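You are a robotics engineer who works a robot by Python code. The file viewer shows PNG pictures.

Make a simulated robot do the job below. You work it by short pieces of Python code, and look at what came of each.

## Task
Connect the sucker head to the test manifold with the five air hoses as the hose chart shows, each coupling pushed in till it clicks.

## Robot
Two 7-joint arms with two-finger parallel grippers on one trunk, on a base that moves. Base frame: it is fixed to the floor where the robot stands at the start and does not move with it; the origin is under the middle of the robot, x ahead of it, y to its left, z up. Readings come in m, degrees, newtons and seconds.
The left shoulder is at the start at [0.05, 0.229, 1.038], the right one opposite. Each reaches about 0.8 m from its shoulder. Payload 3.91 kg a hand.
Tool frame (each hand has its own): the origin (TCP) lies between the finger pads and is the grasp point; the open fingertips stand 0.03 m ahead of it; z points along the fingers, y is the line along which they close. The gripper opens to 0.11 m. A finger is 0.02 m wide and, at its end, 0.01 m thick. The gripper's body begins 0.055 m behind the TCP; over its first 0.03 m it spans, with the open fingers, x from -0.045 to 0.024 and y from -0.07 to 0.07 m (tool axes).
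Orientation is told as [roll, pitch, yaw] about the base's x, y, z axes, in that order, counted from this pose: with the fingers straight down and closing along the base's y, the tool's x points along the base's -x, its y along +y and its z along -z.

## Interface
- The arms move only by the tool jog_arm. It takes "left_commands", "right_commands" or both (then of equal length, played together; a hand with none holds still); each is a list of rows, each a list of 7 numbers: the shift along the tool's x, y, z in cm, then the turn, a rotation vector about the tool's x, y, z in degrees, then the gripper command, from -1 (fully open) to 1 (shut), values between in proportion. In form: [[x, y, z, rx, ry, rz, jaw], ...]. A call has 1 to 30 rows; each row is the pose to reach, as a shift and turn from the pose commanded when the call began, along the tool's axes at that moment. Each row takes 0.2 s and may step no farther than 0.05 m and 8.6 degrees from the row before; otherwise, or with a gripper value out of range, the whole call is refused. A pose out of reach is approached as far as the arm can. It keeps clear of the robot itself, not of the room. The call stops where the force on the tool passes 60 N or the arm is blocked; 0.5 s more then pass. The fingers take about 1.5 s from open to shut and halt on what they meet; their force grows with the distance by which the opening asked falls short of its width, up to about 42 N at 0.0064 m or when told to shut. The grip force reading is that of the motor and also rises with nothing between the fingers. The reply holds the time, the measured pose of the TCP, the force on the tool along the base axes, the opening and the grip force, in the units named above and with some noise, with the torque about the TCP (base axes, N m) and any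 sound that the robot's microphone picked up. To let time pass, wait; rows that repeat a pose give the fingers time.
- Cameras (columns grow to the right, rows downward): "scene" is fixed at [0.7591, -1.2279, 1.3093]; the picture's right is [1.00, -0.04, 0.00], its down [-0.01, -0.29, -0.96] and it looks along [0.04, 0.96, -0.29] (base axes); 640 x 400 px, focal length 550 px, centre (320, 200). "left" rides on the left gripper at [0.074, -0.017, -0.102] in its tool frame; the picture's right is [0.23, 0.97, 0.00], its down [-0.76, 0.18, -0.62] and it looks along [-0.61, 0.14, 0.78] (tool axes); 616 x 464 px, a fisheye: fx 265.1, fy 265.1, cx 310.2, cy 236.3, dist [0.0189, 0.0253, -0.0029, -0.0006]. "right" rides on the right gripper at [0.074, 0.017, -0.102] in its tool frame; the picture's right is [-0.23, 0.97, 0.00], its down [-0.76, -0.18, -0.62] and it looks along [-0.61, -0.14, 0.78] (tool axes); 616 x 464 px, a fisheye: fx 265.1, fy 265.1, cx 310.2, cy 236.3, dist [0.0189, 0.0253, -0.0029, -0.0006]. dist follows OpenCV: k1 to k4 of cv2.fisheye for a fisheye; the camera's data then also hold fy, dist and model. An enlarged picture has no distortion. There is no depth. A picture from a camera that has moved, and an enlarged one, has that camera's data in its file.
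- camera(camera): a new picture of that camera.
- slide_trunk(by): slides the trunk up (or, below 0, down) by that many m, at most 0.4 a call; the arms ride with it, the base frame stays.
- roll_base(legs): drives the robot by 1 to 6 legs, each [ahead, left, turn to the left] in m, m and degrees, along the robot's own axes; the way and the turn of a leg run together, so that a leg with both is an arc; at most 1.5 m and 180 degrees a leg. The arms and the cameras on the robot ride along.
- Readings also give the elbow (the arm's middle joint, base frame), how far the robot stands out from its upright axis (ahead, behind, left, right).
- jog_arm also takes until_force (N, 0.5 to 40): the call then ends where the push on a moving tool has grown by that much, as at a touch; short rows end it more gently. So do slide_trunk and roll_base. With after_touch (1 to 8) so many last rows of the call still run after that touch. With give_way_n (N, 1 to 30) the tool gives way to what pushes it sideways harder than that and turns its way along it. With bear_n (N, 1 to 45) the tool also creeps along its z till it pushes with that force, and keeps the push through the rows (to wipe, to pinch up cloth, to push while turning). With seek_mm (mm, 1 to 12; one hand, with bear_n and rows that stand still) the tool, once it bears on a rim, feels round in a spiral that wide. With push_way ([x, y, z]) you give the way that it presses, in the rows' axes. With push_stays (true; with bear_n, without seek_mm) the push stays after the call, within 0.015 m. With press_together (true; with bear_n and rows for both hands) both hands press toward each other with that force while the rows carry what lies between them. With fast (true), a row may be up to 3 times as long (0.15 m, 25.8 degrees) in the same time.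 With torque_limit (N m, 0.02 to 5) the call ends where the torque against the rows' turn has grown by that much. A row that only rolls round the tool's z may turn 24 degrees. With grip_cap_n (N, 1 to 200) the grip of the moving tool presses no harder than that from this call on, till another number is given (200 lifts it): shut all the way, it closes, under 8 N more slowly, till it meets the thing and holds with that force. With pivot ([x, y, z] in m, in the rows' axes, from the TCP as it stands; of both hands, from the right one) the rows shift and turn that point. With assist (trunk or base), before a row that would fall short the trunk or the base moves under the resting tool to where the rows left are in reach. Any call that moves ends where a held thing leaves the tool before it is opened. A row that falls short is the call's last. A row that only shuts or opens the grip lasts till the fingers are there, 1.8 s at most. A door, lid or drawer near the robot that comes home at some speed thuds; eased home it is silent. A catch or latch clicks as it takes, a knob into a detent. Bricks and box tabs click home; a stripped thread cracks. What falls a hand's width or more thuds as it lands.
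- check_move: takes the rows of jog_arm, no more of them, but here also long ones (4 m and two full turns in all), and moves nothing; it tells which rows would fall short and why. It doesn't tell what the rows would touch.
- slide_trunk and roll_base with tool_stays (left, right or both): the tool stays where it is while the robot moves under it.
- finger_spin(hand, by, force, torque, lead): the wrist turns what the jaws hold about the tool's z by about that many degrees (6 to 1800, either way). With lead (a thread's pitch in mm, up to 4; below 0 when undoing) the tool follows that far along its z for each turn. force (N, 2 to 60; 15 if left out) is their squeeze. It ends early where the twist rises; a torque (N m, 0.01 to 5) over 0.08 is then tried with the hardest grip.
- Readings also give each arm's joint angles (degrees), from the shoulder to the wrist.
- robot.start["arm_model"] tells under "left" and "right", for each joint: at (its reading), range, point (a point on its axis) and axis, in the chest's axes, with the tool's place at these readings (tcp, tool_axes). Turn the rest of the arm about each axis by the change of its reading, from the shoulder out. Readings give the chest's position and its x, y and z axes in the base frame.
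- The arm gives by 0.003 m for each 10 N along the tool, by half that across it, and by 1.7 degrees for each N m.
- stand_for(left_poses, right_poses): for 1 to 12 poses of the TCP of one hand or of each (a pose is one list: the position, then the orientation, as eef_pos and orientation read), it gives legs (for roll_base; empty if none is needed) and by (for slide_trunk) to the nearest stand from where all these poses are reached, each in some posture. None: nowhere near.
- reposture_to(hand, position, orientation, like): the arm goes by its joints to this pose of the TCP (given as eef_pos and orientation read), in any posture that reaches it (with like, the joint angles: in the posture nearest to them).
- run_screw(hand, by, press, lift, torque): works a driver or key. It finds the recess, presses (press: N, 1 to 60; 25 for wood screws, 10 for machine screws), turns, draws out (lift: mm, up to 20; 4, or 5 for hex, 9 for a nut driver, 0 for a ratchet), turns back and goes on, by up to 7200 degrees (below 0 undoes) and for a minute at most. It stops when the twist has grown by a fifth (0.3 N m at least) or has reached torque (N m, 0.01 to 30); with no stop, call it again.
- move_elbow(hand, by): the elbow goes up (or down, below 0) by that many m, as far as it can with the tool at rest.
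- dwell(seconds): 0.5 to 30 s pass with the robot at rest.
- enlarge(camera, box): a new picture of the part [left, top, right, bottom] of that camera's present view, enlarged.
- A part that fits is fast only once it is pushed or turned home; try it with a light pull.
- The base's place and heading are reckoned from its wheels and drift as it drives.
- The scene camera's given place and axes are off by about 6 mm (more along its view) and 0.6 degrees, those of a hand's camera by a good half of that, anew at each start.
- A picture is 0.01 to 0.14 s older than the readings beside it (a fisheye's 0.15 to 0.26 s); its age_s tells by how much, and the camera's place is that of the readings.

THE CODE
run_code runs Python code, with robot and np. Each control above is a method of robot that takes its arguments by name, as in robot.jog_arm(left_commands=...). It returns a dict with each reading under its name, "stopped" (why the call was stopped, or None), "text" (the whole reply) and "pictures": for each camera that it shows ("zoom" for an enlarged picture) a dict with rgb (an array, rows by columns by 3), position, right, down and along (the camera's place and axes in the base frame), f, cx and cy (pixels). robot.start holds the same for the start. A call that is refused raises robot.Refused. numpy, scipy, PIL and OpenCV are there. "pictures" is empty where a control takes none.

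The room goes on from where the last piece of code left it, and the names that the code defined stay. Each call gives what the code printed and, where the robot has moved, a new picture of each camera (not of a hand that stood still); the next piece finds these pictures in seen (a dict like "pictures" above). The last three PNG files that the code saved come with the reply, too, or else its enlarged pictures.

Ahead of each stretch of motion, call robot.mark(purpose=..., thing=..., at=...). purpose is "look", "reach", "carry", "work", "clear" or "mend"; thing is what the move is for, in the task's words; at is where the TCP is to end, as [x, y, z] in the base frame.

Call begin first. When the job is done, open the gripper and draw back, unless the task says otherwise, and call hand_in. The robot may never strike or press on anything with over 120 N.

Request:
begin()

```text
The code runs in /workdir/runs/start0.
time_s: 0.0
left_eef_pos: [0.5181, 0.2698, 0.9826]
left_orientation: [0.0, 0.0, 0.0]
left_ft_force: [-0.3, -0.8, -0.4]
left_moment: [-0.03, -0.02, 0.0]
left_opening: 0.11
left_gripper_force: 0.1
left_joint angles: [89.8, 41.9, -64.4, 81.0, 85.6, -115.2, 38.2]
left_elbow: [0.2937, 0.4214, 1.0468]
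right_eef_pos: [0.3911, -0.1422, 1.0264]
right_orientation: [0.1, 0.0, 0.0]
right_ft_force: [-0.1, 0.4, 0.1]
right_moment: [0.01, -0.01, -0.03]
right_opening: 0.1099
right_gripper_force: 0.0
right_joint angles: [98.6, 36.5, -66.2, 106.9, -73.6, 115.2, -104.4]
right_elbow: [0.3073, -0.3981, 1.0862]
trunk travel left (down, up): [-0.258, 0.245]
robot x, y, heading: [-0.0015, 0.0005, -0.1]
stands out: [0.567, 0.295, 0.494, 0.466]
chest position: [0.0009, -0.0002, 1.0374]
chest axes: [[1.0, 0.0, 0.0], [0.0, 1.0, 0.0], [0.0, 0.0, 1.0]]
at 0 s; pictures: scene, right, left
```

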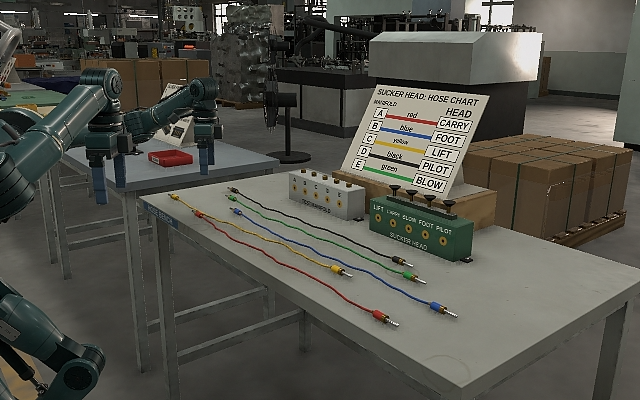

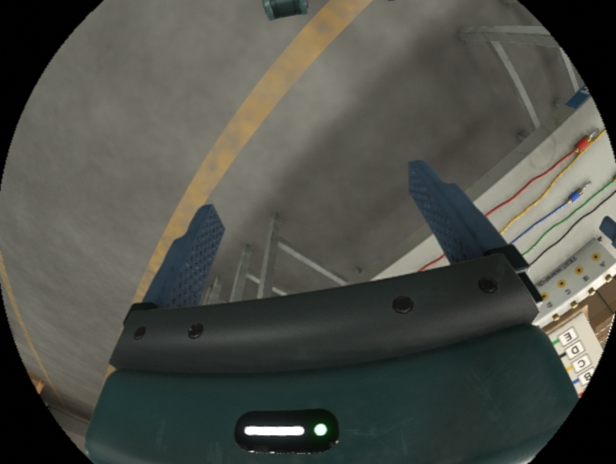

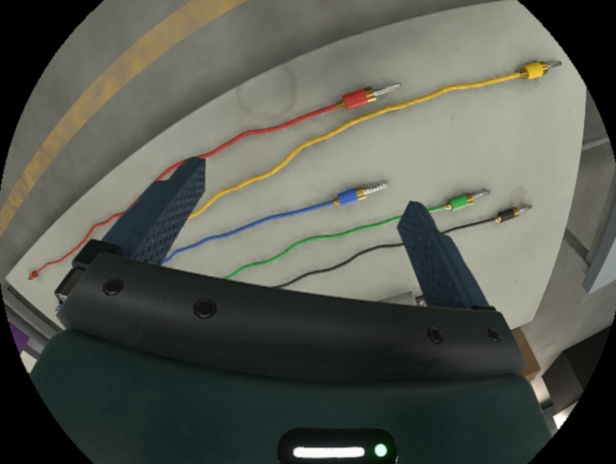

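```python
import json
from PIL import Image
print(robot.start.keys())
for k,v in robot.start['pictures'].items():
    print(k,{a:(b if a!='rgb' else b.shape) for a,b in v.items()})
print(robot.start['arm_model'])
a=robot.enlarge(camera='scene',box=[330,75,500,205])
b=robot.enlarge(camera='scene',box=[280,160,380,230])
c=robot.enlarge(camera='scene',box=[360,180,480,270])
print(a['text'])
print({k:(v if k!='rgb' else v.shape) for k,v in a['pictures']['zoom'].items()})
```

```text
dict_keys(['stopped', 'text', 'time_s', 'left_eef_pos', 'left_orientation', 'left_ft_force', 'left_moment', 'left_opening', 'left_gripper_force', 'left_joint angles', 'left_elbow', 'right_eef_pos', 'right_orientation', 'right_ft_force', 'right_moment', 'right_opening', 'right_gripper_force', 'right_joint angles', 'right_elbow', 'trunk travel left (down, up)', 'robot x, y, heading', 'stands out', 'chest position', 'chest axes', 'pictures', 'arm_model'])
scene {'position': array([ 0.7591, -1.2279,  1.3093]), 'right': array([ 0.9992, -0.0408,  0.    ]), 'down': array([-0.0117, -0.2857, -0.9583]), 'along': array([ 0.0391,  0.9575, -0.2859]), 'f': 549.5, 'cx': 320.0, 'cy': 200.0, 'age_s': 0.055, 'rgb': (400, 640, 3)}
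right {'position': array([ 0.3183, -0.125 ,  1.1299]), 'right': array([2.255e-01, 9.742e-01, 7.000e-04]), 'down': array([ 0.7621, -0.1769,  0.6229]), 'along': array([ 0.607 , -0.1399, -0.7823]), 'f': 265.1, 'cx': 310.2, 'cy': 236.3, 'fy': 265.1, 'dist': array([ 0.0189,  0.0253, -0.0029, -0.0006]), 'model': 'fisheye', 'age_s': 0.2, 'rgb': (464, 616, 3)}
left {'position': array([0.4441, 0.2521, 1.0845]), 'right': array([-2.271e-01,  9.739e-01,  2.000e-04]), 'down': array([0.7609, 0.1774, 0.6243]), 'along': array([ 0.6079,  0.1419, -0.7812]), 'f': 265.1, 'cx': 310.2, 'cy': 236.3, 'fy': 265.1, 'dist': array([ 0.0189,  0.0253, -0.0029, -0.0006]), 'model': 'fisheye', 'age_s': 0.244, 'rgb': (464, 616, 3)}
{'left': {'at': [89.84, 41.88, -64.38, 81.02, 85.64, -115.17, 38.16], 'range': [[-66.0, 170.0], [-23.0, 147.0], [-147.0, 147.0], [2.0, 144.0], [-164.0, 164.0], [-115.0, 115.0], [-172.0, 172.0]], 'point': [[0.05, 0.1646, 0.0], [0.05, 0.229, 0.0], [0.1192, 0.2911, -0.0002], [0.2929, 0.4225, 0.008], [0.374, 0.3842, 0.0474], [0.5193, 0.2702, 0.1341], [0.5193, 0.2702, 0.0791]], 'axis': [[0.0, -1.0, 0.0], [0.0027, 0.0, 1.0], [-0.7445, -0.6676, 0.002], [0.2862, -0.3219, -0.9025], [-0.712, 0.5588, -0.4251], [-0.6176, -0.7865, 0.0004], [0.0004, 0.0002, 1.0]], 'slides': [False, False, False, False, False, False, False], 'tcp': [0.5192, 0.2701, -0.0559], 'tool_axes': [[-1.0, -0.0003, 0.0004], [-0.0003, 1.0, -0.0002], [-0.0004, -0.0002, -1.0]]}, 'right': {'at': [98.63, 36.47, -66.16, 106.94, -73.6, 115.16, -104.36], 'range': [[-66.0, 170.0], [-23.0, 147.0], [-147.0, 147.0], [2.0, 144.0], [-164.0, 164.0], [-115.0, 115.0], [-172.0, 172.0]], 'point': [[0.05, -0.1646, 0.0], [0.05, -0.229, 0.0], [0.1239, -0.2843, 0.0112], [0.306, -0.3985, 0.047], [0.3455, -0.3215, 0.093], [0.3913, -0.1426, 0.1797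], [0.3913, -0.1426, 0.1247]], 'axis': [[0.0, -1.0, 0.0], [0.1501, 0.0, -0.9887], [0.7951, -0.5944, 0.1207], [-0.3748, -0.325, 0.8682], [0.2245, 0.8768, 0.4252], [-0.9687, 0.2481, -0.0001], [0.0001, -0.0001, -1.0]], 'slides': [False, False, False, False, False, False, False], 'tcp': [0.3914, -0.1426, -0.0103], 'tool_axes': [[-1.0, 0.0, -0.0001], [0.0, 1.0, -0.0001], [0.0001, -0.0001, -1.0]]}}
3.08 times; it has an f, cx and cy of its own
{'position': array([ 0.7591, -1.2279,  1.3093]), 'right': array([ 0.9992, -0.0408,  0.    ]), 'down': array([-0.0117, -0.2857, -0.9583]), 'along': array([ 0.0391,  0.9575, -0.2859]), 'f': 1690.8, 'cx': 27.7, 'cy': 384.6, 'age_s': 0.055, 'rgb': (400, 640, 3)}
at 0 s; pictures: 002_zoom.png, 003_zoom.png, 004_zoom.png
```

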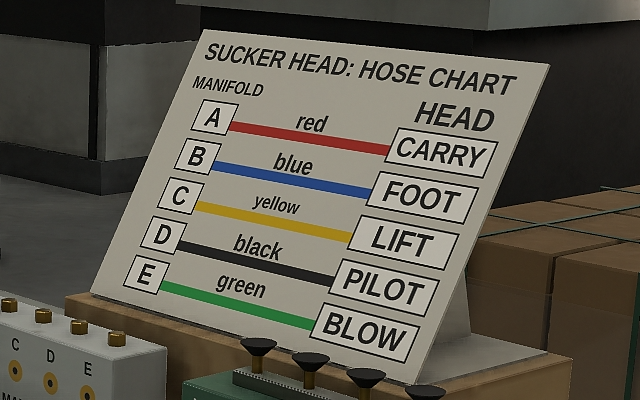

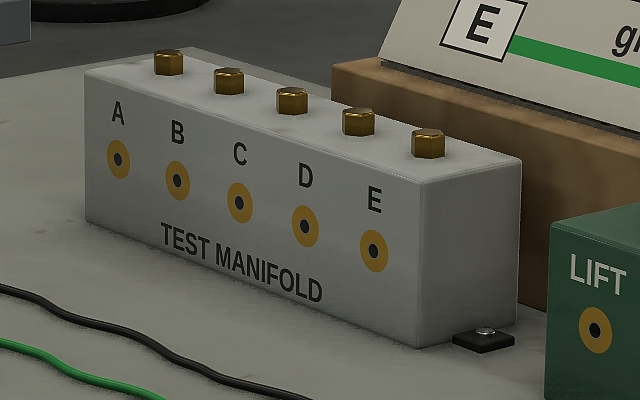

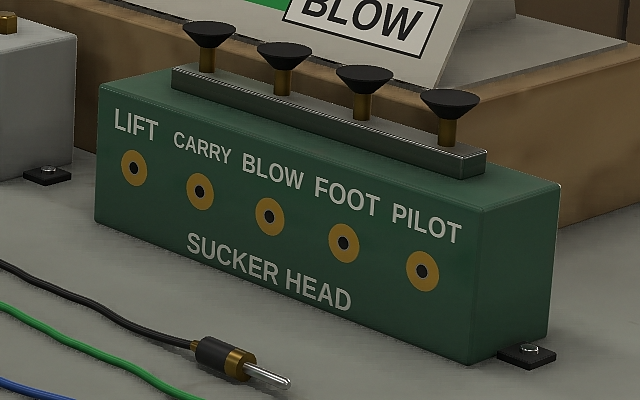

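```python
Z={}
Z['chart']=a['pictures']['zoom'];Z['man']=b['pictures']['zoom'];Z['head']=c['pictures']['zoom']
Z['far']=robot.enlarge(camera='scene',box=[155,170,260,236])['pictures']['zoom']
Z['near1']=robot.enlarge(camera='scene',box=[320,235,430,303])['pictures']['zoom']
Z['near2']=robot.enlarge(camera='scene',box=[360,275,470,343])['pictures']['zoom']
```

```text
at 0 s; pictures: 005_zoom.png, 006_zoom.png, 007_zoom.png
```

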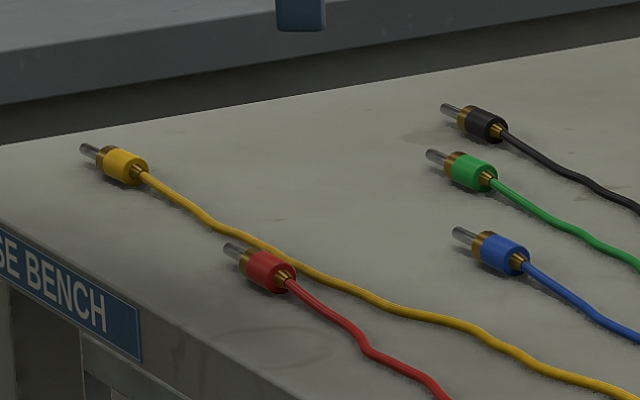

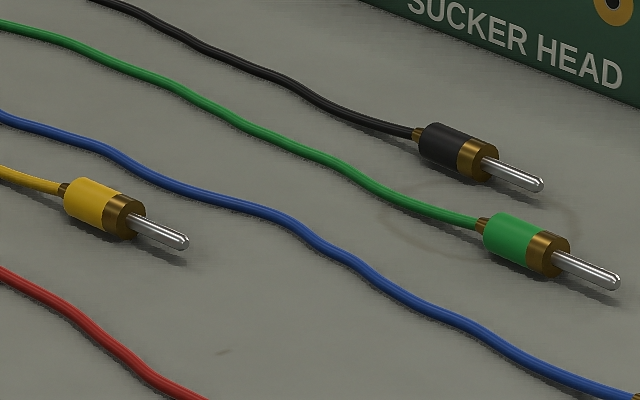

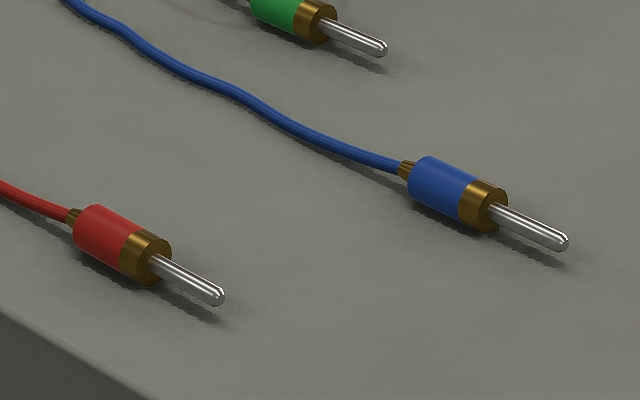

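```python
Z['l1']=robot.enlarge(camera='left',box=[320,60,420,135])['pictures']['zoom']
Z['l2']=robot.enlarge(camera='left',box=[310,155,410,230])['pictures']['zoom']
Z['l3']=robot.enlarge(camera='left',box=[430,160,545,245])['pictures']['zoom']
for k in ['l1','l2','l3']: print({a:b for a,b in Z[k].items() if a!='rgb'})
```

```text
{'position': array([0.4441, 0.2521, 1.0845]), 'right': array([-2.271e-01,  9.739e-01,  2.000e-04]), 'down': array([0.7609, 0.1774, 0.6243]), 'along': array([ 0.6079,  0.1419, -0.7812]), 'f': 1303.1, 'cx': -50.6, 'cy': 1103.7, 'age_s': 0.244}
{'position': array([0.4441, 0.2521, 1.0845]), 'right': array([-2.271e-01,  9.739e-01,  2.000e-04]), 'down': array([0.7609, 0.1774, 0.6243]), 'along': array([ 0.6079,  0.1419, -0.7812]), 'f': 1511.8, 'cx': 1.2, 'cy': 576.0, 'age_s': 0.244}
{'position': array([0.4441, 0.2521, 1.0845]), 'right': array([-2.271e-01,  9.739e-01,  2.000e-04]), 'down': array([0.7609, 0.1774, 0.6243]), 'along': array([ 0.6079,  0.1419, -0.7812]), 'f': 849.7, 'cx': -410.5, 'cy': 456.2, 'age_s': 0.244}
at 0 s; pictures: 008_zoom.png, 009_zoom.png, 010_zoom.png
```

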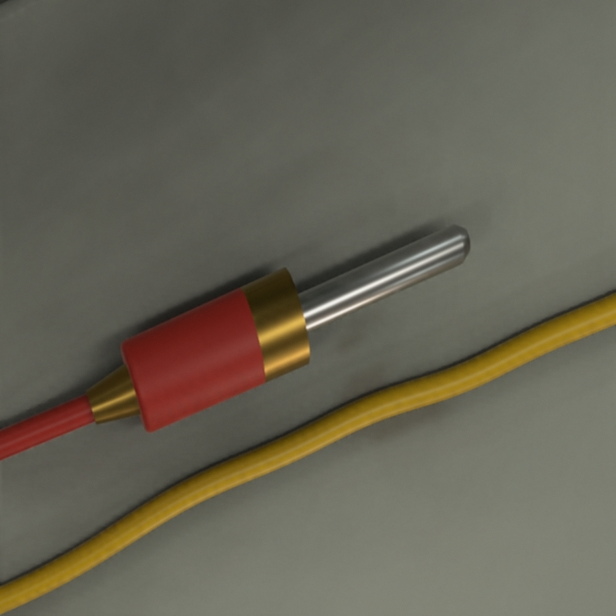

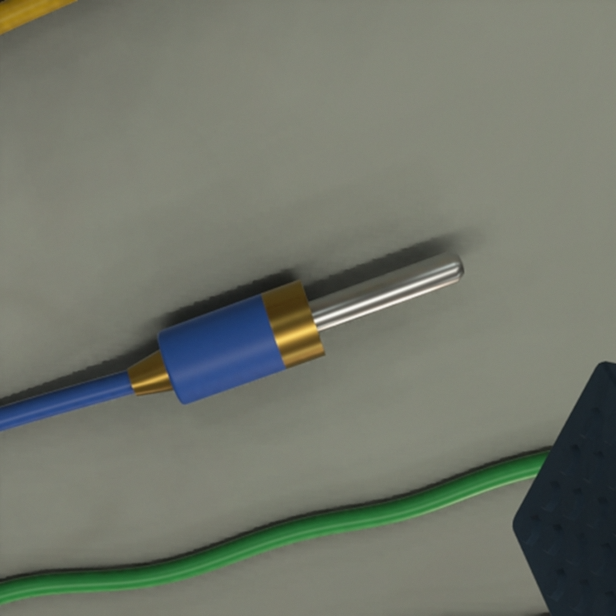

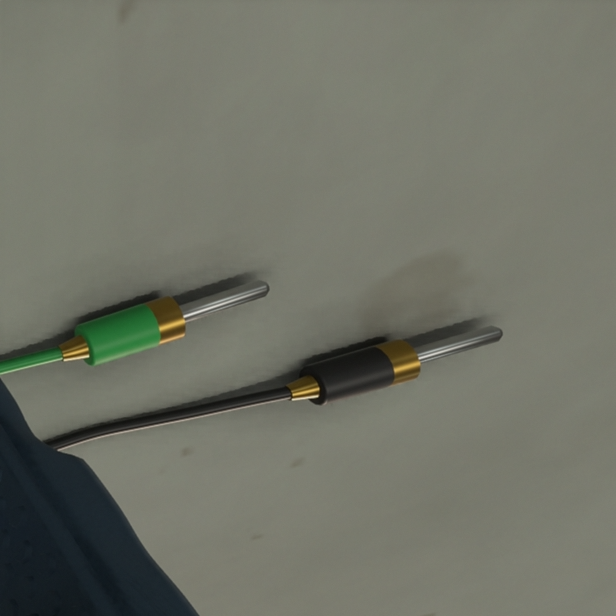

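```python
import cv2
from scipy.spatial.transform import Rotation as Rot
np.set_printoptions(precision=4,suppress=True,linewidth=160)
def ray(p,u,v):
    if p.get('model')=='fisheye':
        K=np.array([[p['f'],0,p['cx']],[0,p['fy'],p['cy']],[0,0,1]])
        x=(u-p['cx'])/p['f'];y=(v-p['cy'])/p['fy'];td=np.hypot(x,y);k=p['dist'];t=td
        for _ in range(20):
            f=t*(1+k[0]*t**2+k[1]*t**4+k[2]*t**6+k[3]*t**8)-td
            t-=f/(1+3*k[0]*t**2+5*k[1]*t**4+7*k[2]*t**6+9*k[3]*t**8)
        s=np.sin(t)/max(td,1e-9)
        d=x*s*np.array(p['right'])+y*s*np.array(p['down'])+np.cos(t)*np.array(p['along'])
    else:
        d=(u-p['cx'])/p['f']*np.array(p['right'])+(v-p['cy'])/p['f']*np.array(p['down'])+np.array(p['along'])
    return np.array(p['position'],float),d/np.linalg.norm(d)
def proj(p,X):
    d=np.array(X)-p['position'];x=d@p['right'];y=d@p['down'];z=d@p['along']
    if p.get('model')=='fisheye':
        r=np.hypot(x,y);t=np.arctan2(r,z);k=p['dist'];td=t*(1+k[0]*t**2+k[1]*t**4+k[2]*t**6+k[3]*t**8)
        return np.stack([p['cx']+p['f']*td*x/r,p['cy']+p['fy']*td*y/r],-1)
    return np.stack([p['cx']+p['f']*x/z,p['cy']+p['f']*y/z],-1)
def tri(*obs):
    A=np.zeros((3,3));b=np.zeros(3);rs=[]
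    for p,u,v in obs:
        o,d=ray(p,u,v);M=np.eye(3)-np.outer(d,d);A+=M;b+=M@o;rs.append((o,M))
    X=np.linalg.solve(A,b)
    return X,[round(float(np.linalg.norm(M@(X-o)))*1000,2) for o,M in rs]
def onz(p,u,v,z):
    o,d=ray(p,u,v);return o+d*(z-o[2])/d[2]
for n,s,l in [('red tip',(224,246),('l1',468,240)),('blue tip',(453,231),('l2',463,266)),('green tip',(427,153),('l3',269,288)),('black tip',(441,107),('l3',502,333)),
   ('red j',(289,283),('l1',92,408)),('blue j',(526,266),('l2',130,382)),('green j',(494,183),('l3',62,353)),('black j',(505,134),('l3',290,393))]:
    print(n,*tri((Z['far'],*s),(Z[l[0]],l[1],l[2])))
Z['r1']=robot.enlarge(camera='right',box=[520,225,616,325])['pictures']['zoom']
Z['r2']=robot.enlarge(camera='right',box=[530,115,616,215])['pictures']['zoom']
Z['l4']=robot.enlarge(camera='left',box=[500,35,580,105])['pictures']['zoom']
```

```text
red tip [0.4441 0.3453 0.8118] [3.14, 3.14]
blue tip [0.5538 0.3706 0.8122] [4.64, 4.64]
green tip [0.5228 0.516  0.8113] [4.66, 4.66]
black tip [0.5189 0.6109 0.8117] [4.88, 4.88]
red j [0.4846 0.2891 0.811 ] [2.94, 2.94]
blue j [0.595  0.3145 0.8116] [4.24, 4.24]
green j [0.5641 0.4609 0.8104] [4.3, 4.3]
black j [0.5601 0.5562 0.8106] [4.44, 4.44]
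at 0 s; pictures: 011_zoom.png, 012_zoom.png, 013_zoom.png
```

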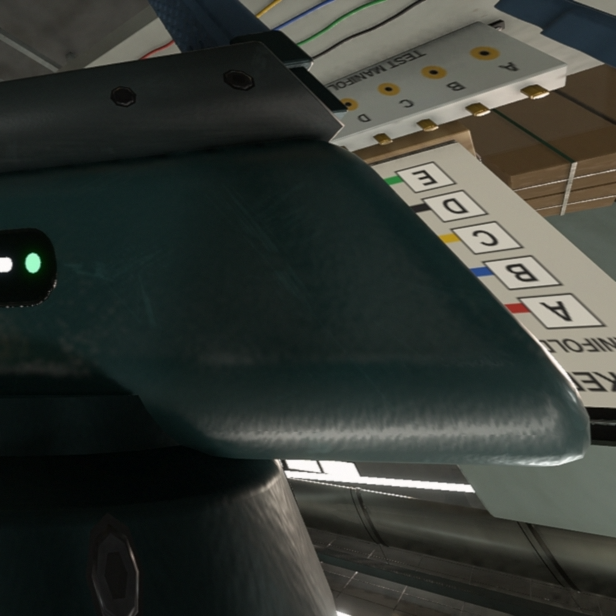

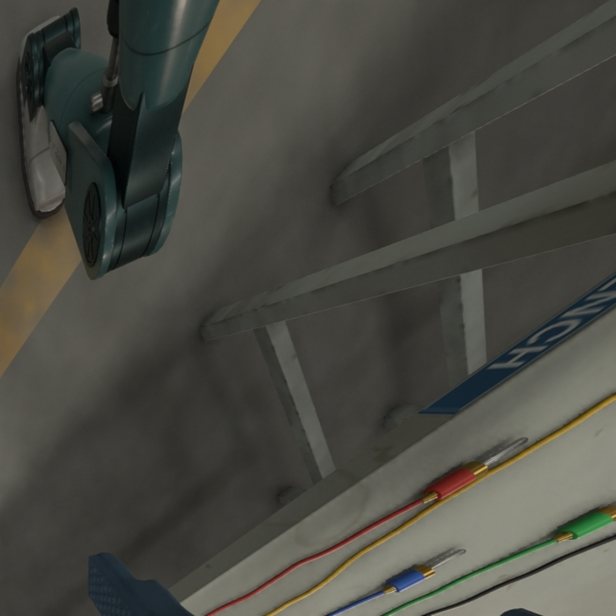

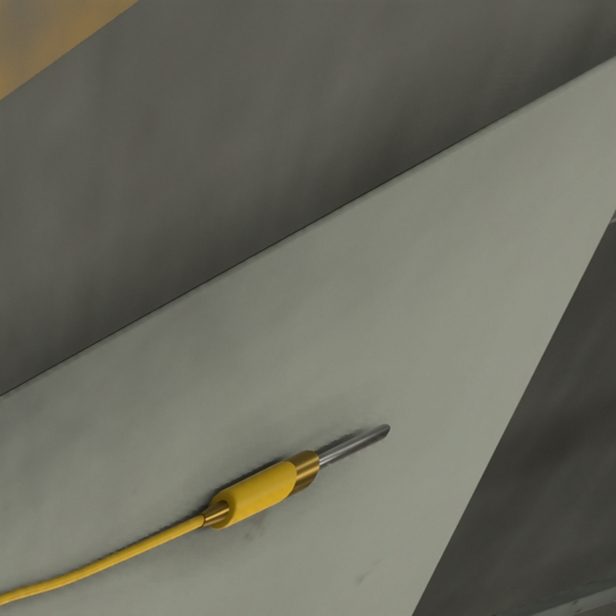

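```python
S=robot.start['pictures']['scene']
zt=0.801
for n,uv in [('FL',(139,196)),('FR',(462,388)),('back',(640,270)),('right edge',(640,281)),('left edge',(288,171))]:
    print(n,onz(S,*uv,zt))
print('man base',onz(Z['man'],86,221,zt),onz(Z['man'],416,348,zt),onz(Z['man'],516,322,zt))
print('head base',onz(Z['head'],95,221,zt),onz(Z['head'],469,366,zt),onz(Z['head'],546,337,zt))
for n,s,l in [('A',(118,159),(485,53)),('B',(177,180),(433,72)),('C',(239,202),(388,89)),('D',(305,226),(348,105))]:
    print(n,*tri((Z['man'],*s),(Z['r1'],*l)))
print('yellow far',tri((Z['far'],81,148),(Z['l4'],389,429)),tri((Z['far'],144,176),(Z['l4'],203,520)))
print('r-l',tri((Z['r2'],527,440),(Z['l1'],468,240)),tri((Z['r2'],465,551),(Z['l2'],463,266)))
print('r-s',tri((Z['r2'],527,440),(Z['far'],224,246)),tri((Z['r2'],465,551),(Z['far'],453,231)))
for n,k,t,j in [('black','near1',(542,186),(414,134)),('green','near1',(620,284),(478,225)),('yellow','near1',(188,244),(60,190)),('blue','near2',(568,243),(401,168)),('red','near2',(224,297),(69,217))]:
    T=onz(Z[k],*t,.811);J=onz(Z[k],*j,.811);print(n,T,J,np.linalg.norm(T-J),np.degrees(np.arctan2(*(T-J)[1::-1])))
# coupling dims from l1
P=lambda u,v:onz(Z['l2'],u,v,.811)
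print('dia',np.linalg.norm(P(301,281)-P(326,355)),'body',np.linalg.norm(P(301,281)-P(159,332)),'pin',np.linalg.norm(P(313,318)-P(463,266)),'pin d',np.linalg.norm(P(380,277)-P(390,306)), 'total',np.linalg.norm(P(130,382)-P(463,266)))
Image.fromarray(S['rgb']).resize((1600,1000),Image.LANCZOS).save('s.png')
```

```text
FL [0.2307 0.5453 0.801 ]
FR [ 1.002  -0.5246  0.801 ]
back [ 1.5309 -0.1099  0.801 ]
right edge [ 1.496  -0.1669  0.801 ]
left edge [0.7192 0.878  0.801 ]
man base [0.7283 0.4937 0.801 ] [0.8969 0.2617 0.801 ] [0.952 0.301 0.801]
head base [0.9521 0.1844 0.801 ] [ 1.1205 -0.0491  0.801 ] [ 1.1732 -0.0113  0.801 ]
A [0.7475 0.4616 0.847 ] [0.76, 0.76]
B [0.7797 0.4171 0.8469] [0.62, 0.62]
C [0.812  0.3738 0.8468] [0.83, 0.83]
D [0.845 0.33  0.847] [1.77, 1.77]
yellow far (array([0.331 , 0.534 , 0.8082]), [1.74, 1.74]) (array([0.376 , 0.4797, 0.8081]), [1.62, 1.62])
r-l (array([0.4488, 0.3453, 0.8121]), [1.83, 1.83]) (array([0.5606, 0.3748, 0.8078]), [0.06, 0.06])
r-s (array([0.4455, 0.3313, 0.8181]), [2.81, 2.81]) (array([0.5524, 0.3591, 0.8154]), [2.33, 2.33])
black [ 1.0157 -0.0927  0.811 ] [ 0.9748 -0.0388  0.811 ] 0.06769881523269872 -52.74261323671882
green [ 1.026  -0.1812  0.811 ] [ 0.9842 -0.128   0.811 ] 0.06770131816197987 -51.892486079790174
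yellow [ 0.8734 -0.1405  0.811 ] [ 0.8288 -0.0889  0.811 ] 0.06822558001087482 -49.17669910800402
blue [ 1.0515 -0.3241  0.811 ] [ 1.0101 -0.2711  0.811 ] 0.06724013710872638 -52.02292031989319
red [ 0.9359 -0.3535  0.811 ] [ 0.8948 -0.3004  0.811 ] 0.06707636832120428 -52.253474666718226
dia 0.018492400185117535 body 0.030019721805180886 pin 0.030650475263861863 pin d 0.007174973693211931 total 0.07015655952461855
at 0 s; pictures: s.png
```

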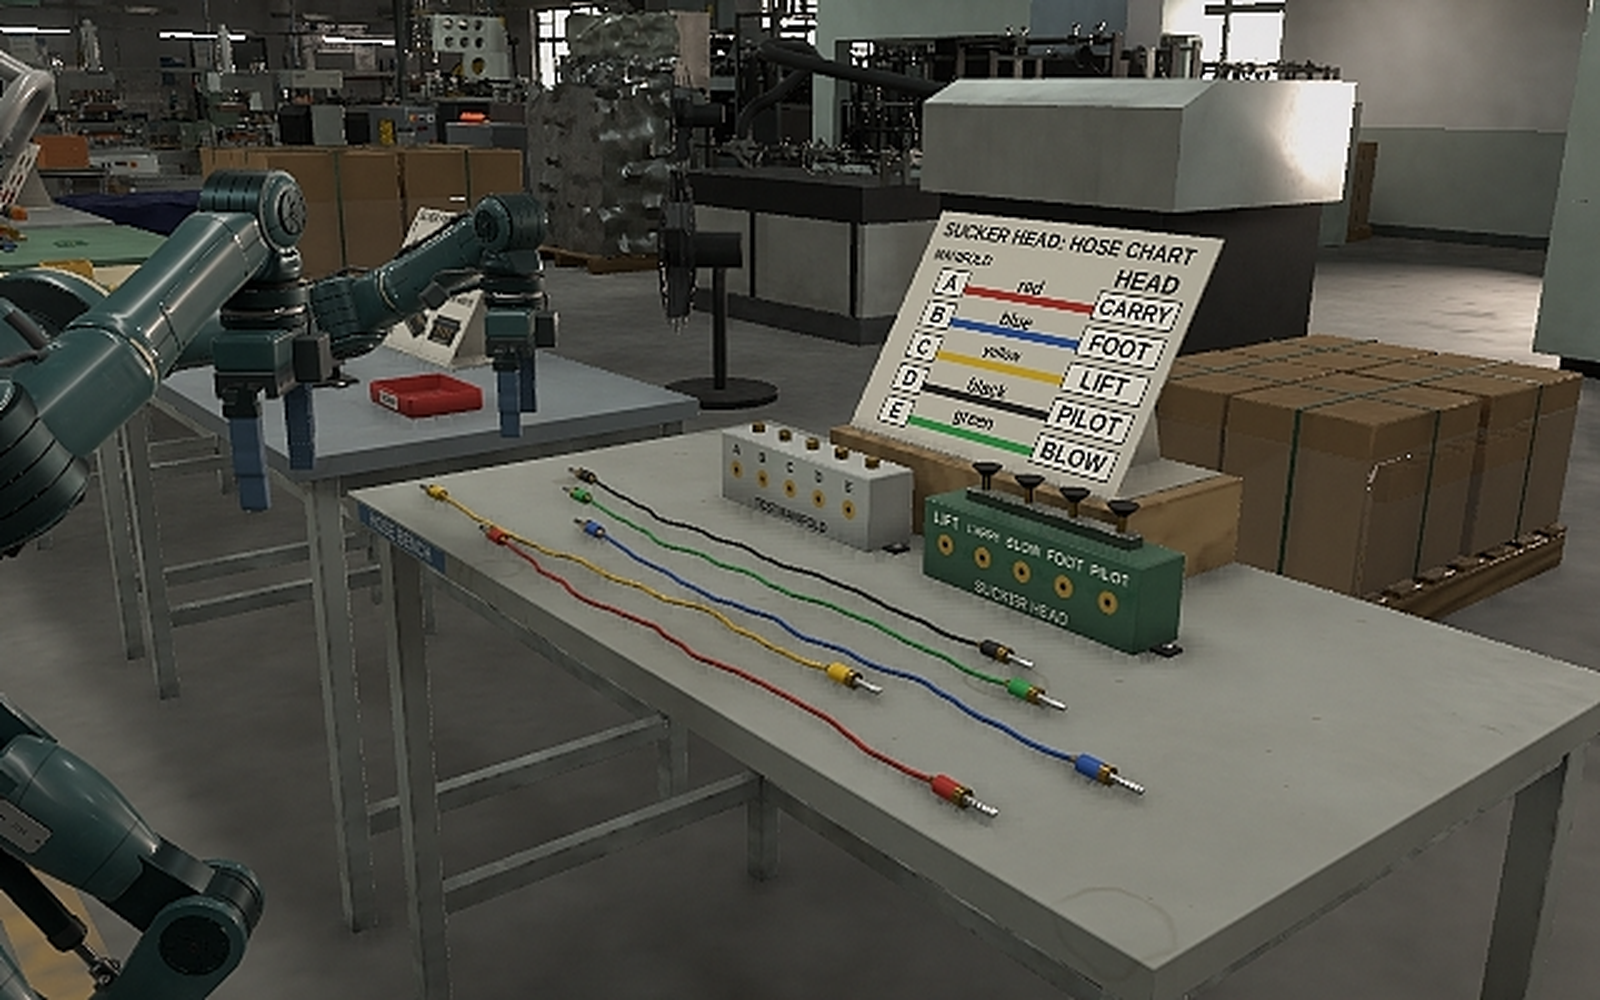

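```python
Z['g1']=robot.enlarge(camera='scene',box=[20,100,196,210])['pictures']['zoom']
Z['g2']=robot.enlarge(camera='scene',box=[130,80,290,180])['pictures']['zoom']
Z['leg']=robot.enlarge(camera='scene',box=[0,200,320,400])['pictures']['zoom']
AM=robot.start['arm_model']
def fk(h,q):
    m=AM[h];R=np.eye(3);t=np.zeros(3);pts=[]
    for i in range(7):
        a=np.array(m['axis'][i]);a=a/np.linalg.norm(a);p=np.array(m['point'][i])
        pts.append(R@p+t)
        Ri=Rot.from_rotvec(a*np.radians(q[i]-m['at'][i])).as_matrix()
        t=R@(p-Ri@p)+t;R=R@Ri
    return R@np.array(m['tcp'])+t,R@np.array(m['tool_axes']).T,pts
R0=np.diag([-1.,1,-1])
def o2R(o): return Rot.from_euler('xyz',o,degrees=True).as_matrix()@R0
def R2o(R): return Rot.from_matrix(R@R0.T).as_euler('xyz',degrees=True)
from scipy.optimize import least_squares
def ik(h,p,R,q0=None):
    m=AM[h];lo,hi=np.array(m['range']).T
    q0=np.clip(m['at'] if q0 is None else q0,lo+1,hi-1)
    def f(q):
        P,Q,_=fk(h,q)
        return np.r_[(P-p)*1000,Rot.from_matrix(Q@R.T).as_rotvec()*200,1.0*((q-(lo+hi)/2)/((hi-lo)/2))**3]
    r=least_squares(f,q0,bounds=(lo,hi),max_nfev=60)
    return r.x,np.linalg.norm(r.fun[:6]),min((r.x-lo).min(),(hi-r.x).min())
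import time
t0=time.time()
for ub,zc in [(-0.22,1.1),(-0.22,1.2),(-0.28,1.15)]:
  print('base',ub,zc)
  for h,lst in [('left',[(0.273,0.499,90),(0.16,0.283,90),(0.078,0.546,90),(0.057,0.327,90),(0.356,0.289,0),(0.356,0.07,0)]),('right',[(0.264,-0.272,-90),(0.157,-0.48,-90),(0.118,-0.228,-90),(0.046,-0.436,-90),(0.356,-0.09,0),(0.356,-0.31,0)])]:
    for u,v,yaw in lst:
        R=o2R([0,-28,yaw]);g=np.array([u-ub,v,(0.847 if yaw==0 else 0.81)-zc]);p=g-0.026*R[:,2]
        q,e,mg=ik(h,p,R);print(h,u,v,yaw,q.round(0),round(e,2),round(mg,1))
print(time.time()-t0)
```

```text
base -0.22 1.1
left 0.273 0.499 90 [ 64.  60. -70.  83.  52. -95. 111.] 0.03 19.6
left 0.16 0.283 90 [  90.   48. -109.  118.   72. -100.  162.] 0.01 9.7
left 0.078 0.546 90 [ 20. 100. -47. 119.  59. -76. 124.] 0.01 24.8
left 0.057 0.327 90 [  77.   66. -102.  140.   62. -106.  166.] 0.01 4.2
left 0.356 0.289 0 [ 71.  55. -76.  97.  60. -69.  45.] 0.0 45.9
left 0.356 0.07 0 [ 82.  24. -90.  91.  56. -76.  71.] 0.0 38.8
right 0.264 -0.272 -90 [  95.   35. -115.   93. -102.   91.  -31.] 0.0 23.6
right 0.157 -0.48 -90 [  74.   79.  -91.  112. -122.   93.  -53.] 0.0 22.4
right 0.118 -0.228 -90 [ 100.   35. -121.  124.  -99.   92.   -1.] 0.0 19.9
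right 0.046 -0.436 -90 [  -7.   91.  -19.  137. -126.   94.  -38.] 0.01 6.8
right 0.356 -0.09 0 [  91.   26. -102.   92. -117.   68. -106.] 0.0 44.6
right 0.356 -0.31 0 [  84.   58.  -93.   96. -114.   61. -135.] 0.0 37.3
base -0.22 1.2
left 0.273 0.499 90 [ 50.  53. -64.  73.  43. -86. 111.] 0.01 28.9
left 0.16 0.283 90 [  57.   46.  -88.  109.   49. -103.  155.] 0.03 12.0
left 0.078 0.546 90 [  9.  87. -46. 110.  46. -72. 128.] 0.0 34.4
left 0.057 0.327 90 [  36.   61.  -75.  128.   39. -106.  157.] 0.01 9.4
left 0.356 0.289 0 [ 53.  50. -67.  90.  48. -62.  43.] 0.0 53.0
left 0.356 0.07 0 [ 64.  21. -82.  84.  40. -73.  67.] 0.0 42.4
right 0.264 -0.272 -90 [  79.   32. -111.   84. -113.   86.  -30.] 0.0 28.9
right 0.157 -0.48 -90 [  60.   72.  -92.  103. -130.   81.  -47.] 0.0 34.0
right 0.118 -0.228 -90 [  79.   35. -118.  114. -115.   91.   -2.] 0.02 23.5
right 0.046 -0.436 -90 [  40.   81.  -82.  126. -140.   85.  -32.] 0.01 17.9
right 0.356 -0.09 0 [  79.   24. -104.   85. -128.   61. -104.] 0.0 36.0
right 0.356 -0.31 0 [  73.   54.  -96.   89. -122.   50. -131.] 0.0 41.2
base -0.28 1.15
left 0.273 0.499 90 [ 63.  45. -68.  59.  46. -88. 104.] 0.02 27.3
left 0.16 0.283 90 [  68.   43.  -89.  101.   57. -104.  149.] 0.01 11.3
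left 0.078 0.546 90 [ 38.  83. -62. 105.  52. -82. 119.] 0.0 33.2
left 0.057 0.327 90 [  62.   60.  -89.  124.   54. -104.  156.] 0.03 10.6
left 0.356 0.289 0 [ 65.  43. -71.  77.  57. -64.  35.] 0.0 50.8
left 0.356 0.07 0 [ 72.  16. -82.  70.  50. -71.  58.] 0.0 39.4
right 0.264 -0.272 -90 [  85.   27. -111.   71. -106.   88.  -41.] 0.0 27.4
right 0.157 -0.48 -90 [  75.   66.  -98.   95. -122.   85.  -54.] 0.0 30.2
right 0.118 -0.228 -90 [  90.   33. -118.  108. -106.   91.  -11.] 0.0 24.4
right 0.046 -0.436 -90 [  62.   78.  -91.  122. -129.   91.  -39.] 0.0 22.0
right 0.356 -0.09 0 [  84.   19. -102.   72. -117.   60. -116.] 0.0 42.1
right 0.356 -0.31 0 [  81.   47.  -97.   76. -110.   52. -142.] 0.0 30.5
2.5368363857269287
at 0 s; pictures: 014_zoom.png, 015_zoom.png, 016_zoom.png
```

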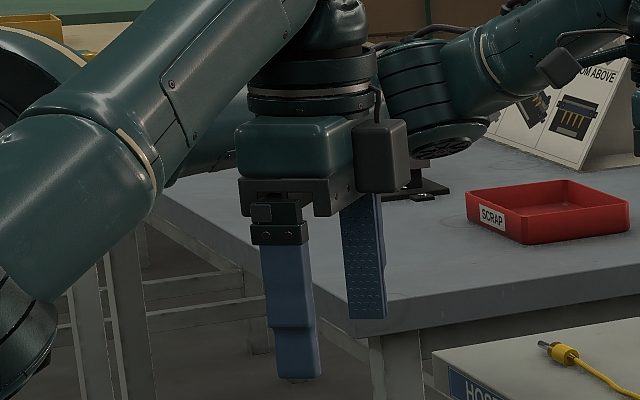

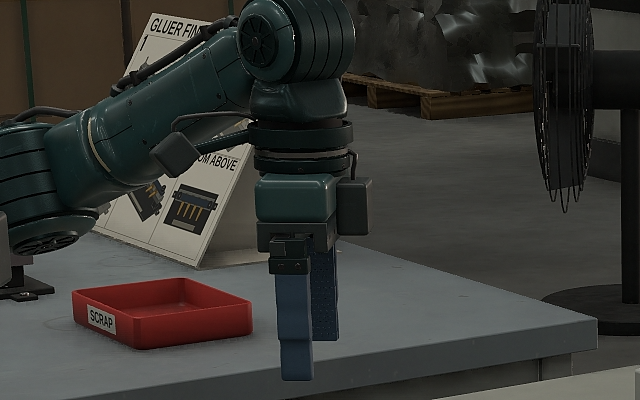

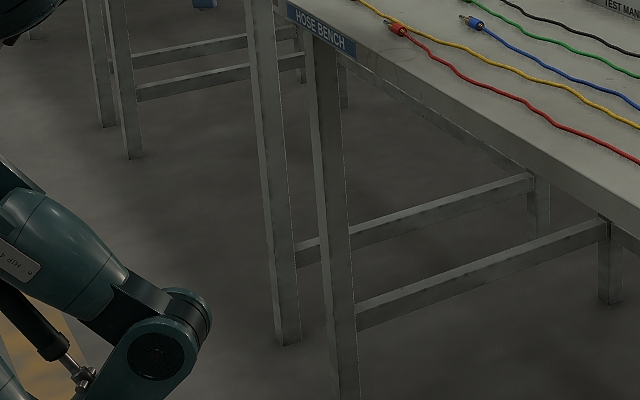

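```python
th=np.radians(35.9);tgt=np.array([0.372,-0.154])
V=np.array([[np.sin(th),-(1-np.cos(th))],[1-np.cos(th),np.sin(th)]])/th
al=np.linalg.solve(V,tgt);print(al)
Rz=Rot.from_euler('z',th).as_matrix()
robot.mark(purpose='reach',thing='air hoses',at=(np.r_[tgt,0.16]+Rz@np.array(robot.start['left_eef_pos'])).tolist())
r=robot.slide_trunk(by=0.16);print(r['stopped'])
r=robot.roll_base(legs=[[float(al[0]),float(al[1]),35.9]]);print(r['text'])
```

```text
[ 0.3115 -0.2655]
None
time_s: 5.7
left_eef_pos: [0.6444, 0.3625, 1.1417]
left_orientation: [0.0, -0.1, 36.2]
left_ft_force: [0.7, 0.2, -0.3]
left_moment: [-0.02, -0.01, 0.02]
left_opening: 0.11
left_gripper_force: 0.0
left_joint angles: [90.0, 41.9, -64.5, 81.0, 85.7, -115.2, 38.1]
left_elbow: [0.3697, 0.3487, 1.2074]
right_eef_pos: [0.7845, -0.0462, 1.1874]
right_orientation: [0.0, 0.0, 36.2]
right_ft_force: [0.3, 0.2, 0.5]
right_moment: [0.0, -0.03, -0.03]
right_opening: 0.1099
right_gripper_force: 0.1
right_joint angles: [98.8, 36.5, -66.3, 106.9, -73.5, 115.1, -104.4]
right_elbow: [0.8659, -0.3028, 1.246]
trunk travel left (down, up): [-0.417, 0.086]
robot x, y, heading: [0.3829, -0.1626, 36.4]
stands out: [0.567, 0.295, 0.494, 0.466]
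chest position: [0.3847, -0.1616, 1.1981]
chest axes: [[0.8071, 0.5904, 0.0004], [-0.5904, 0.8071, -0.0001], [-0.0004, -0.0002, 1.0]]
at 6 s; pictures: scene, right, left
```

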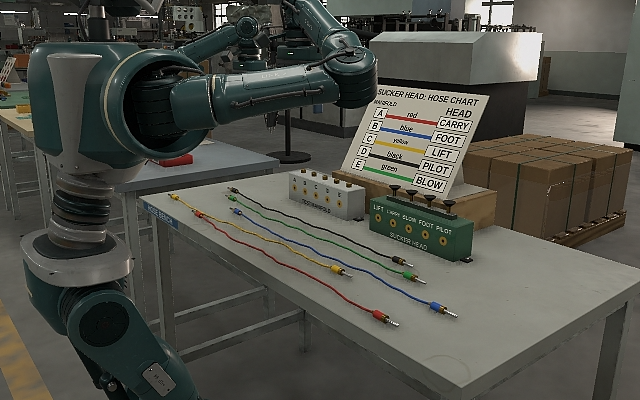

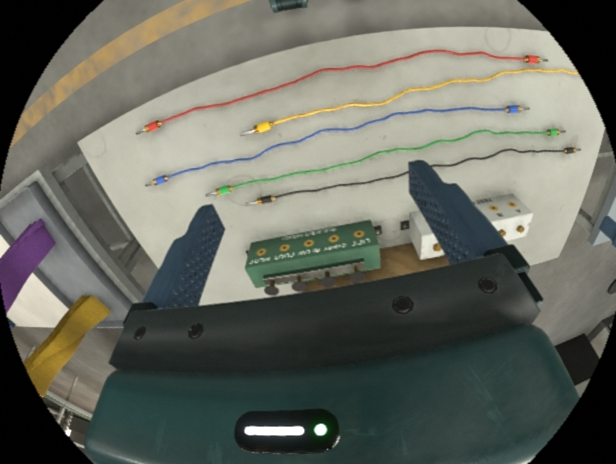

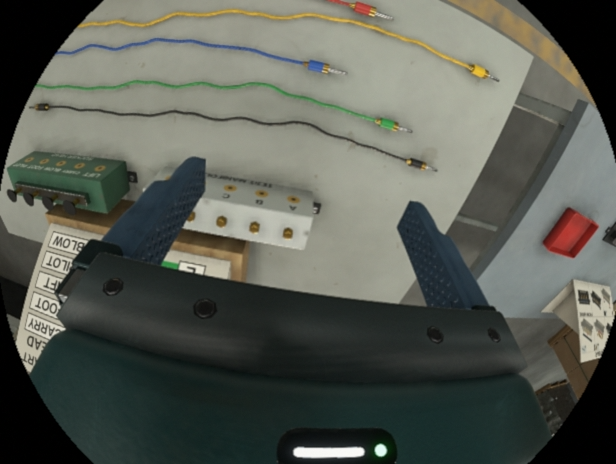

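```python
last=r
cur={k:seen[k] for k in ['left','right','scene']}
def zoom_at(cam,X,half):
    p=cur[cam];u,v=proj(p,X) if len(X)==3 else X
    H,W=p['rgb'].shape[:2]
    u=np.clip(u,half,W-half);v=np.clip(v,half,H-half)
    z=robot.enlarge(camera=cam,box=[int(round(u-half)),int(round(v-half)),int(round(u+half)),int(round(v+half))])['pictures']['zoom']
    z['cam']=cam
    if cam!='scene':
        z['tcp']=np.array(last[cam+'_eef_pos']);z['R']=o2R(last[cam+'_orientation']);z['open']=last[cam+'_opening']
    return z
Z['a_rh']=zoom_at('right',(310,250),68)
Z['a_lm']=zoom_at('left',(262,200),55)
Z['a_lh']=zoom_at('left',(68,170),55)
for k in ['a_rh','a_lm','a_lh']: print({a:b for a,b in Z[k].items() if a!='rgb'})
x=robot.camera(camera='left');print(x.keys(),x['text'])
```

```text
{'position': array([ 0.7124, -0.0761,  1.2894]), 'right': array([-0.3906,  0.9206,  0.0011]), 'down': array([0.7195, 0.3045, 0.6243]), 'along': array([ 0.5744,  0.2446, -0.7812]), 'f': 1140.1, 'cx': 308.6, 'cy': 243.8, 'age_s': 0.203, 'cam': 'right', 'tcp': array([ 0.7845, -0.0462,  1.1874]), 'R': array([[-0.807 , -0.5906,  0.    ],
       [-0.5906,  0.807 ,  0.    ],
       [ 0.    ,  0.    , -1.    ]]), 'open': 0.1099}
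{'position': array([0.5935, 0.3048, 1.2435]), 'right': array([-0.7594,  0.6506, -0.0013]), 'down': array([0.5088, 0.5952, 0.622 ]), 'along': array([ 0.4055,  0.4717, -0.7831]), 'f': 1363.6, 'cx': 579.6, 'cy': 513.8, 'age_s': 0.246, 'cam': 'left', 'tcp': array([0.6444, 0.3625, 1.1417]), 'R': array([[-0.807 , -0.5906,  0.0014],
       [-0.5906,  0.807 ,  0.001 ],
       [-0.0017,  0.    , -1.    ]]), 'open': 0.11}
{'position': array([0.5935, 0.3048, 1.2435]), 'right': array([-0.7594,  0.6506, -0.0013]), 'down': array([0.5088, 0.5952, 0.622 ]), 'along': array([ 0.4055,  0.4717, -0.7831]), 'f': 294.1, 'cx': 630.6, 'cy': 630.6, 'age_s': 0.246, 'cam': 'left', 'tcp': array([0.6444, 0.3625, 1.1417]), 'R': array([[-0.807 , -0.5906,  0.0014],
       [-0.5906,  0.807 ,  0.001 ],
       [-0.0017,  0.    , -1.    ]]), 'open': 0.11}
dict_keys(['stopped', 'text', 'taken', 'pictures']) taken
at 6 s; pictures: 020_zoom.png, 021_zoom.png, 022_zoom.png
```

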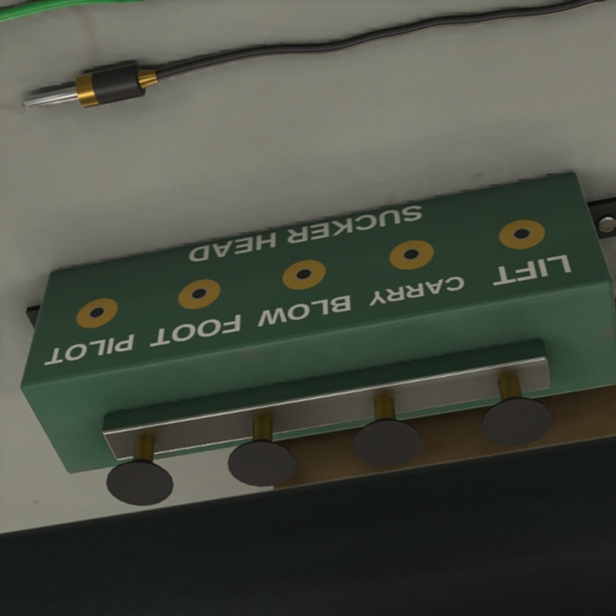

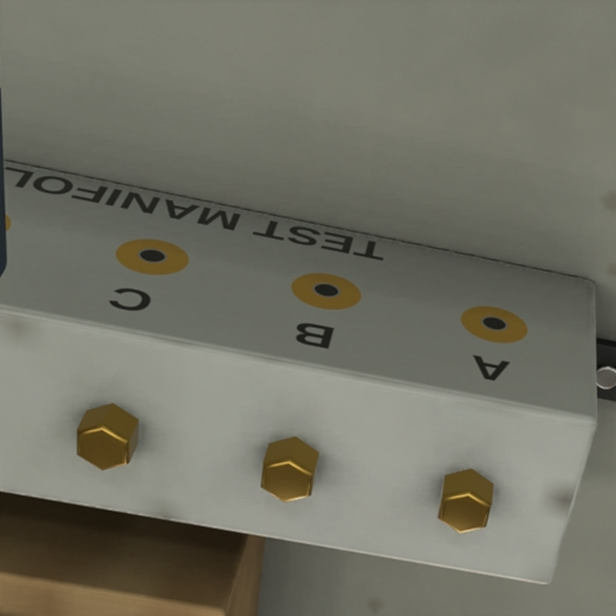

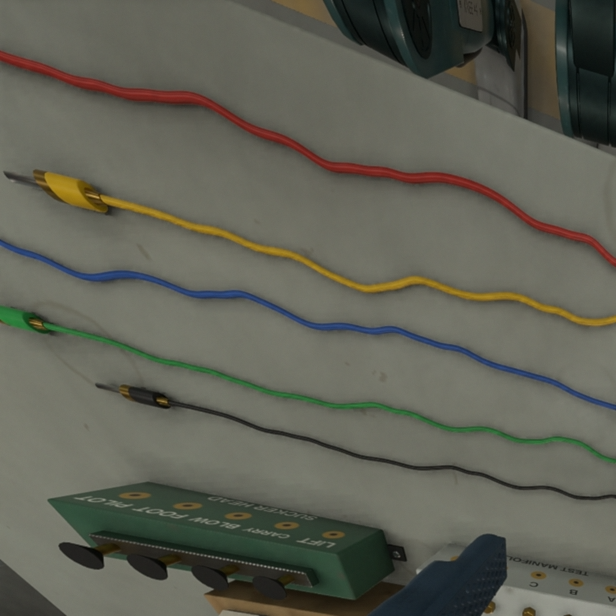

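```python
def mosaic(keys,name,cols=3):
    ims=[Z[k]['rgb'] if isinstance(k,str) else k for k in keys]
    while len(ims)%cols: ims.append(np.zeros_like(ims[0]))
    Image.fromarray(np.vstack([np.hstack(ims[i:i+cols]) for i in range(0,len(ims),cols)])).save(name)
Z['a_lk']=zoom_at('left',(408,145),38)
Z['a_lb']=zoom_at('left',(325,68),25)
Z['a_lh']=zoom_at('left',(68,165),40)
```

```text
at 6 s; pictures: 024_zoom.png, 025_zoom.png, 026_zoom.png
```

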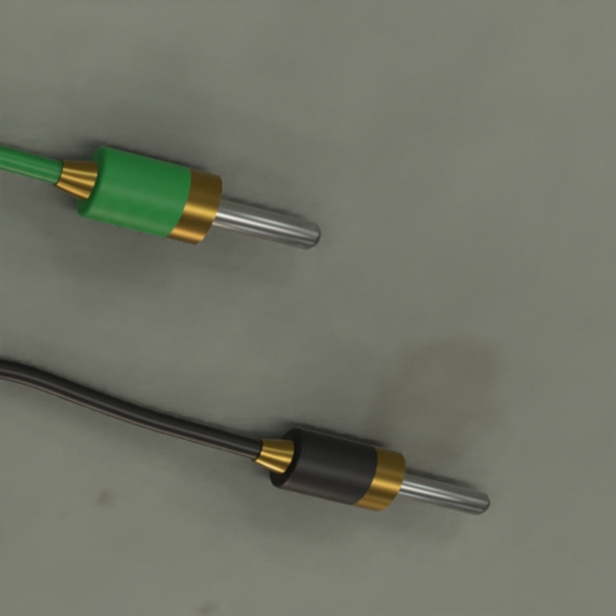

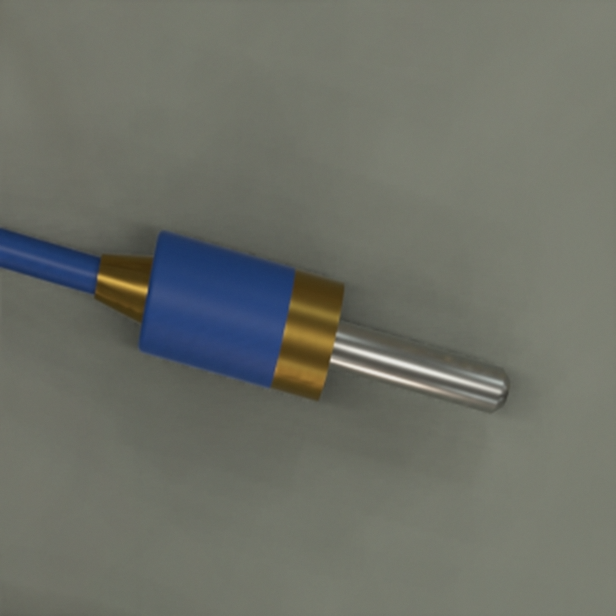

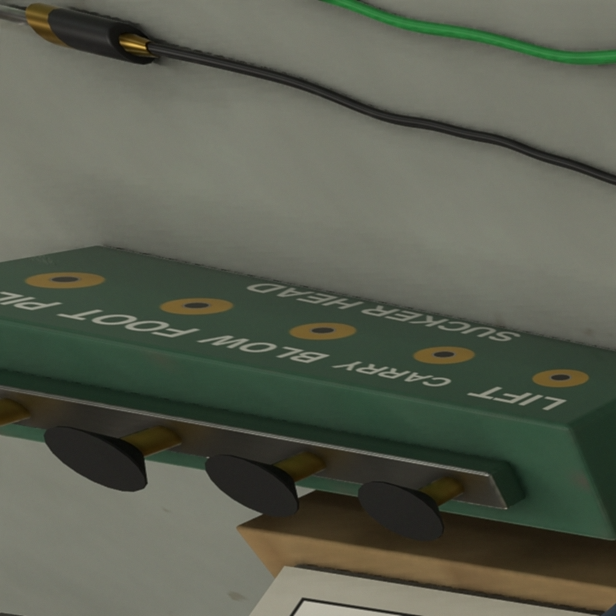

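```python
Z['a_rk']=zoom_at('right',(562,141),21)
Z['a_rm']=zoom_at('right',(502,206),20)
Z['a_rn']=zoom_at('right',(245,165),48)
```

```text
at 6 s; pictures: 027_zoom.png, 028_zoom.png, 029_zoom.png
```

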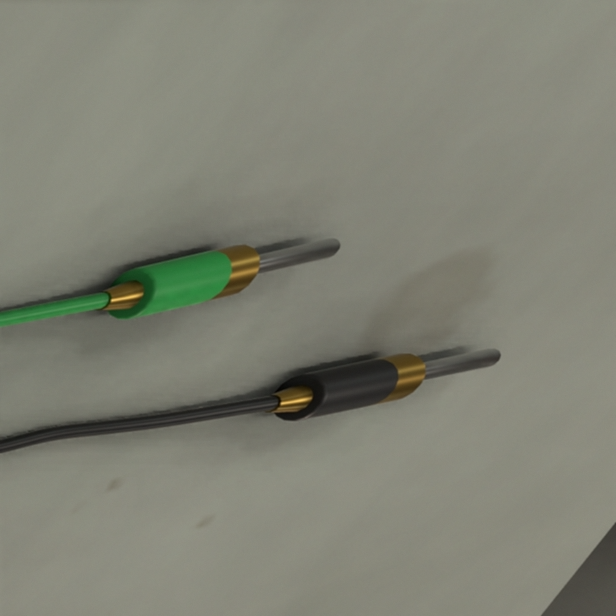

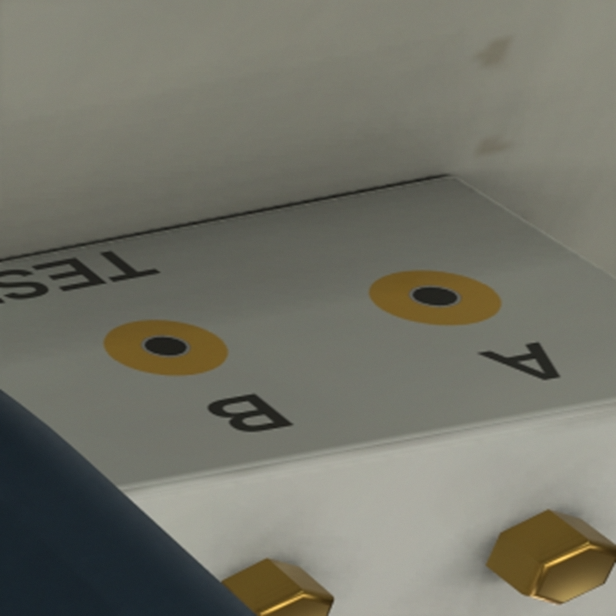

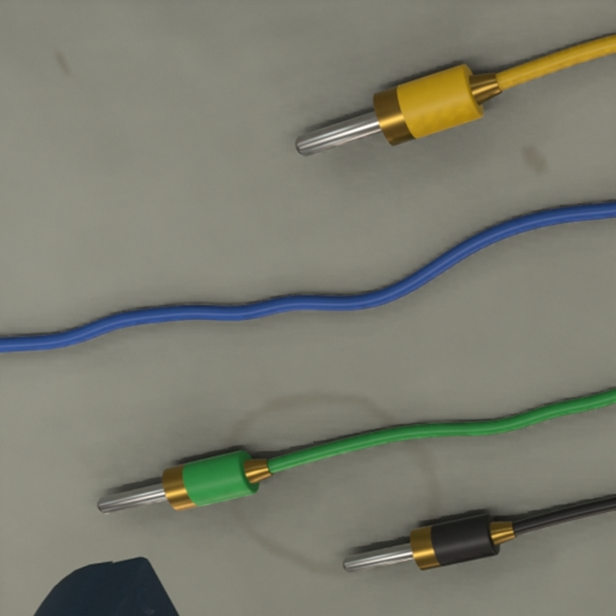

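```python
Z['f_l1']=zoom_at('left',(190,180),35)
Z['f_l2']=zoom_at('left',(420,225),35)
Z['f_r1']=zoom_at('right',(203,228),35)
Z['f_r2']=zoom_at('right',(425,183),35)
ims=[]
for k in ['f_l1','f_l2','f_r1','f_r2']:
    z=Z[k];im=z['rgb'].copy();im=(255*(im/255.)**0.6).astype(np.uint8)
    for sx in(-1,1):
        for y in(-.065,-.055,.055,.065):
            for zz in (0.03,0.02):
                u,v=proj(z,z['tcp']+z['R']@[sx*.01,y,zz])
                cv2.circle(im,(int(u),int(v)),3,(255,0,0) if zz==0.03 else (255,255,0),-1)
    ims.append(im)
mosaic(ims,'f.png',2)
```

```text
at 6 s; pictures: f.png
```

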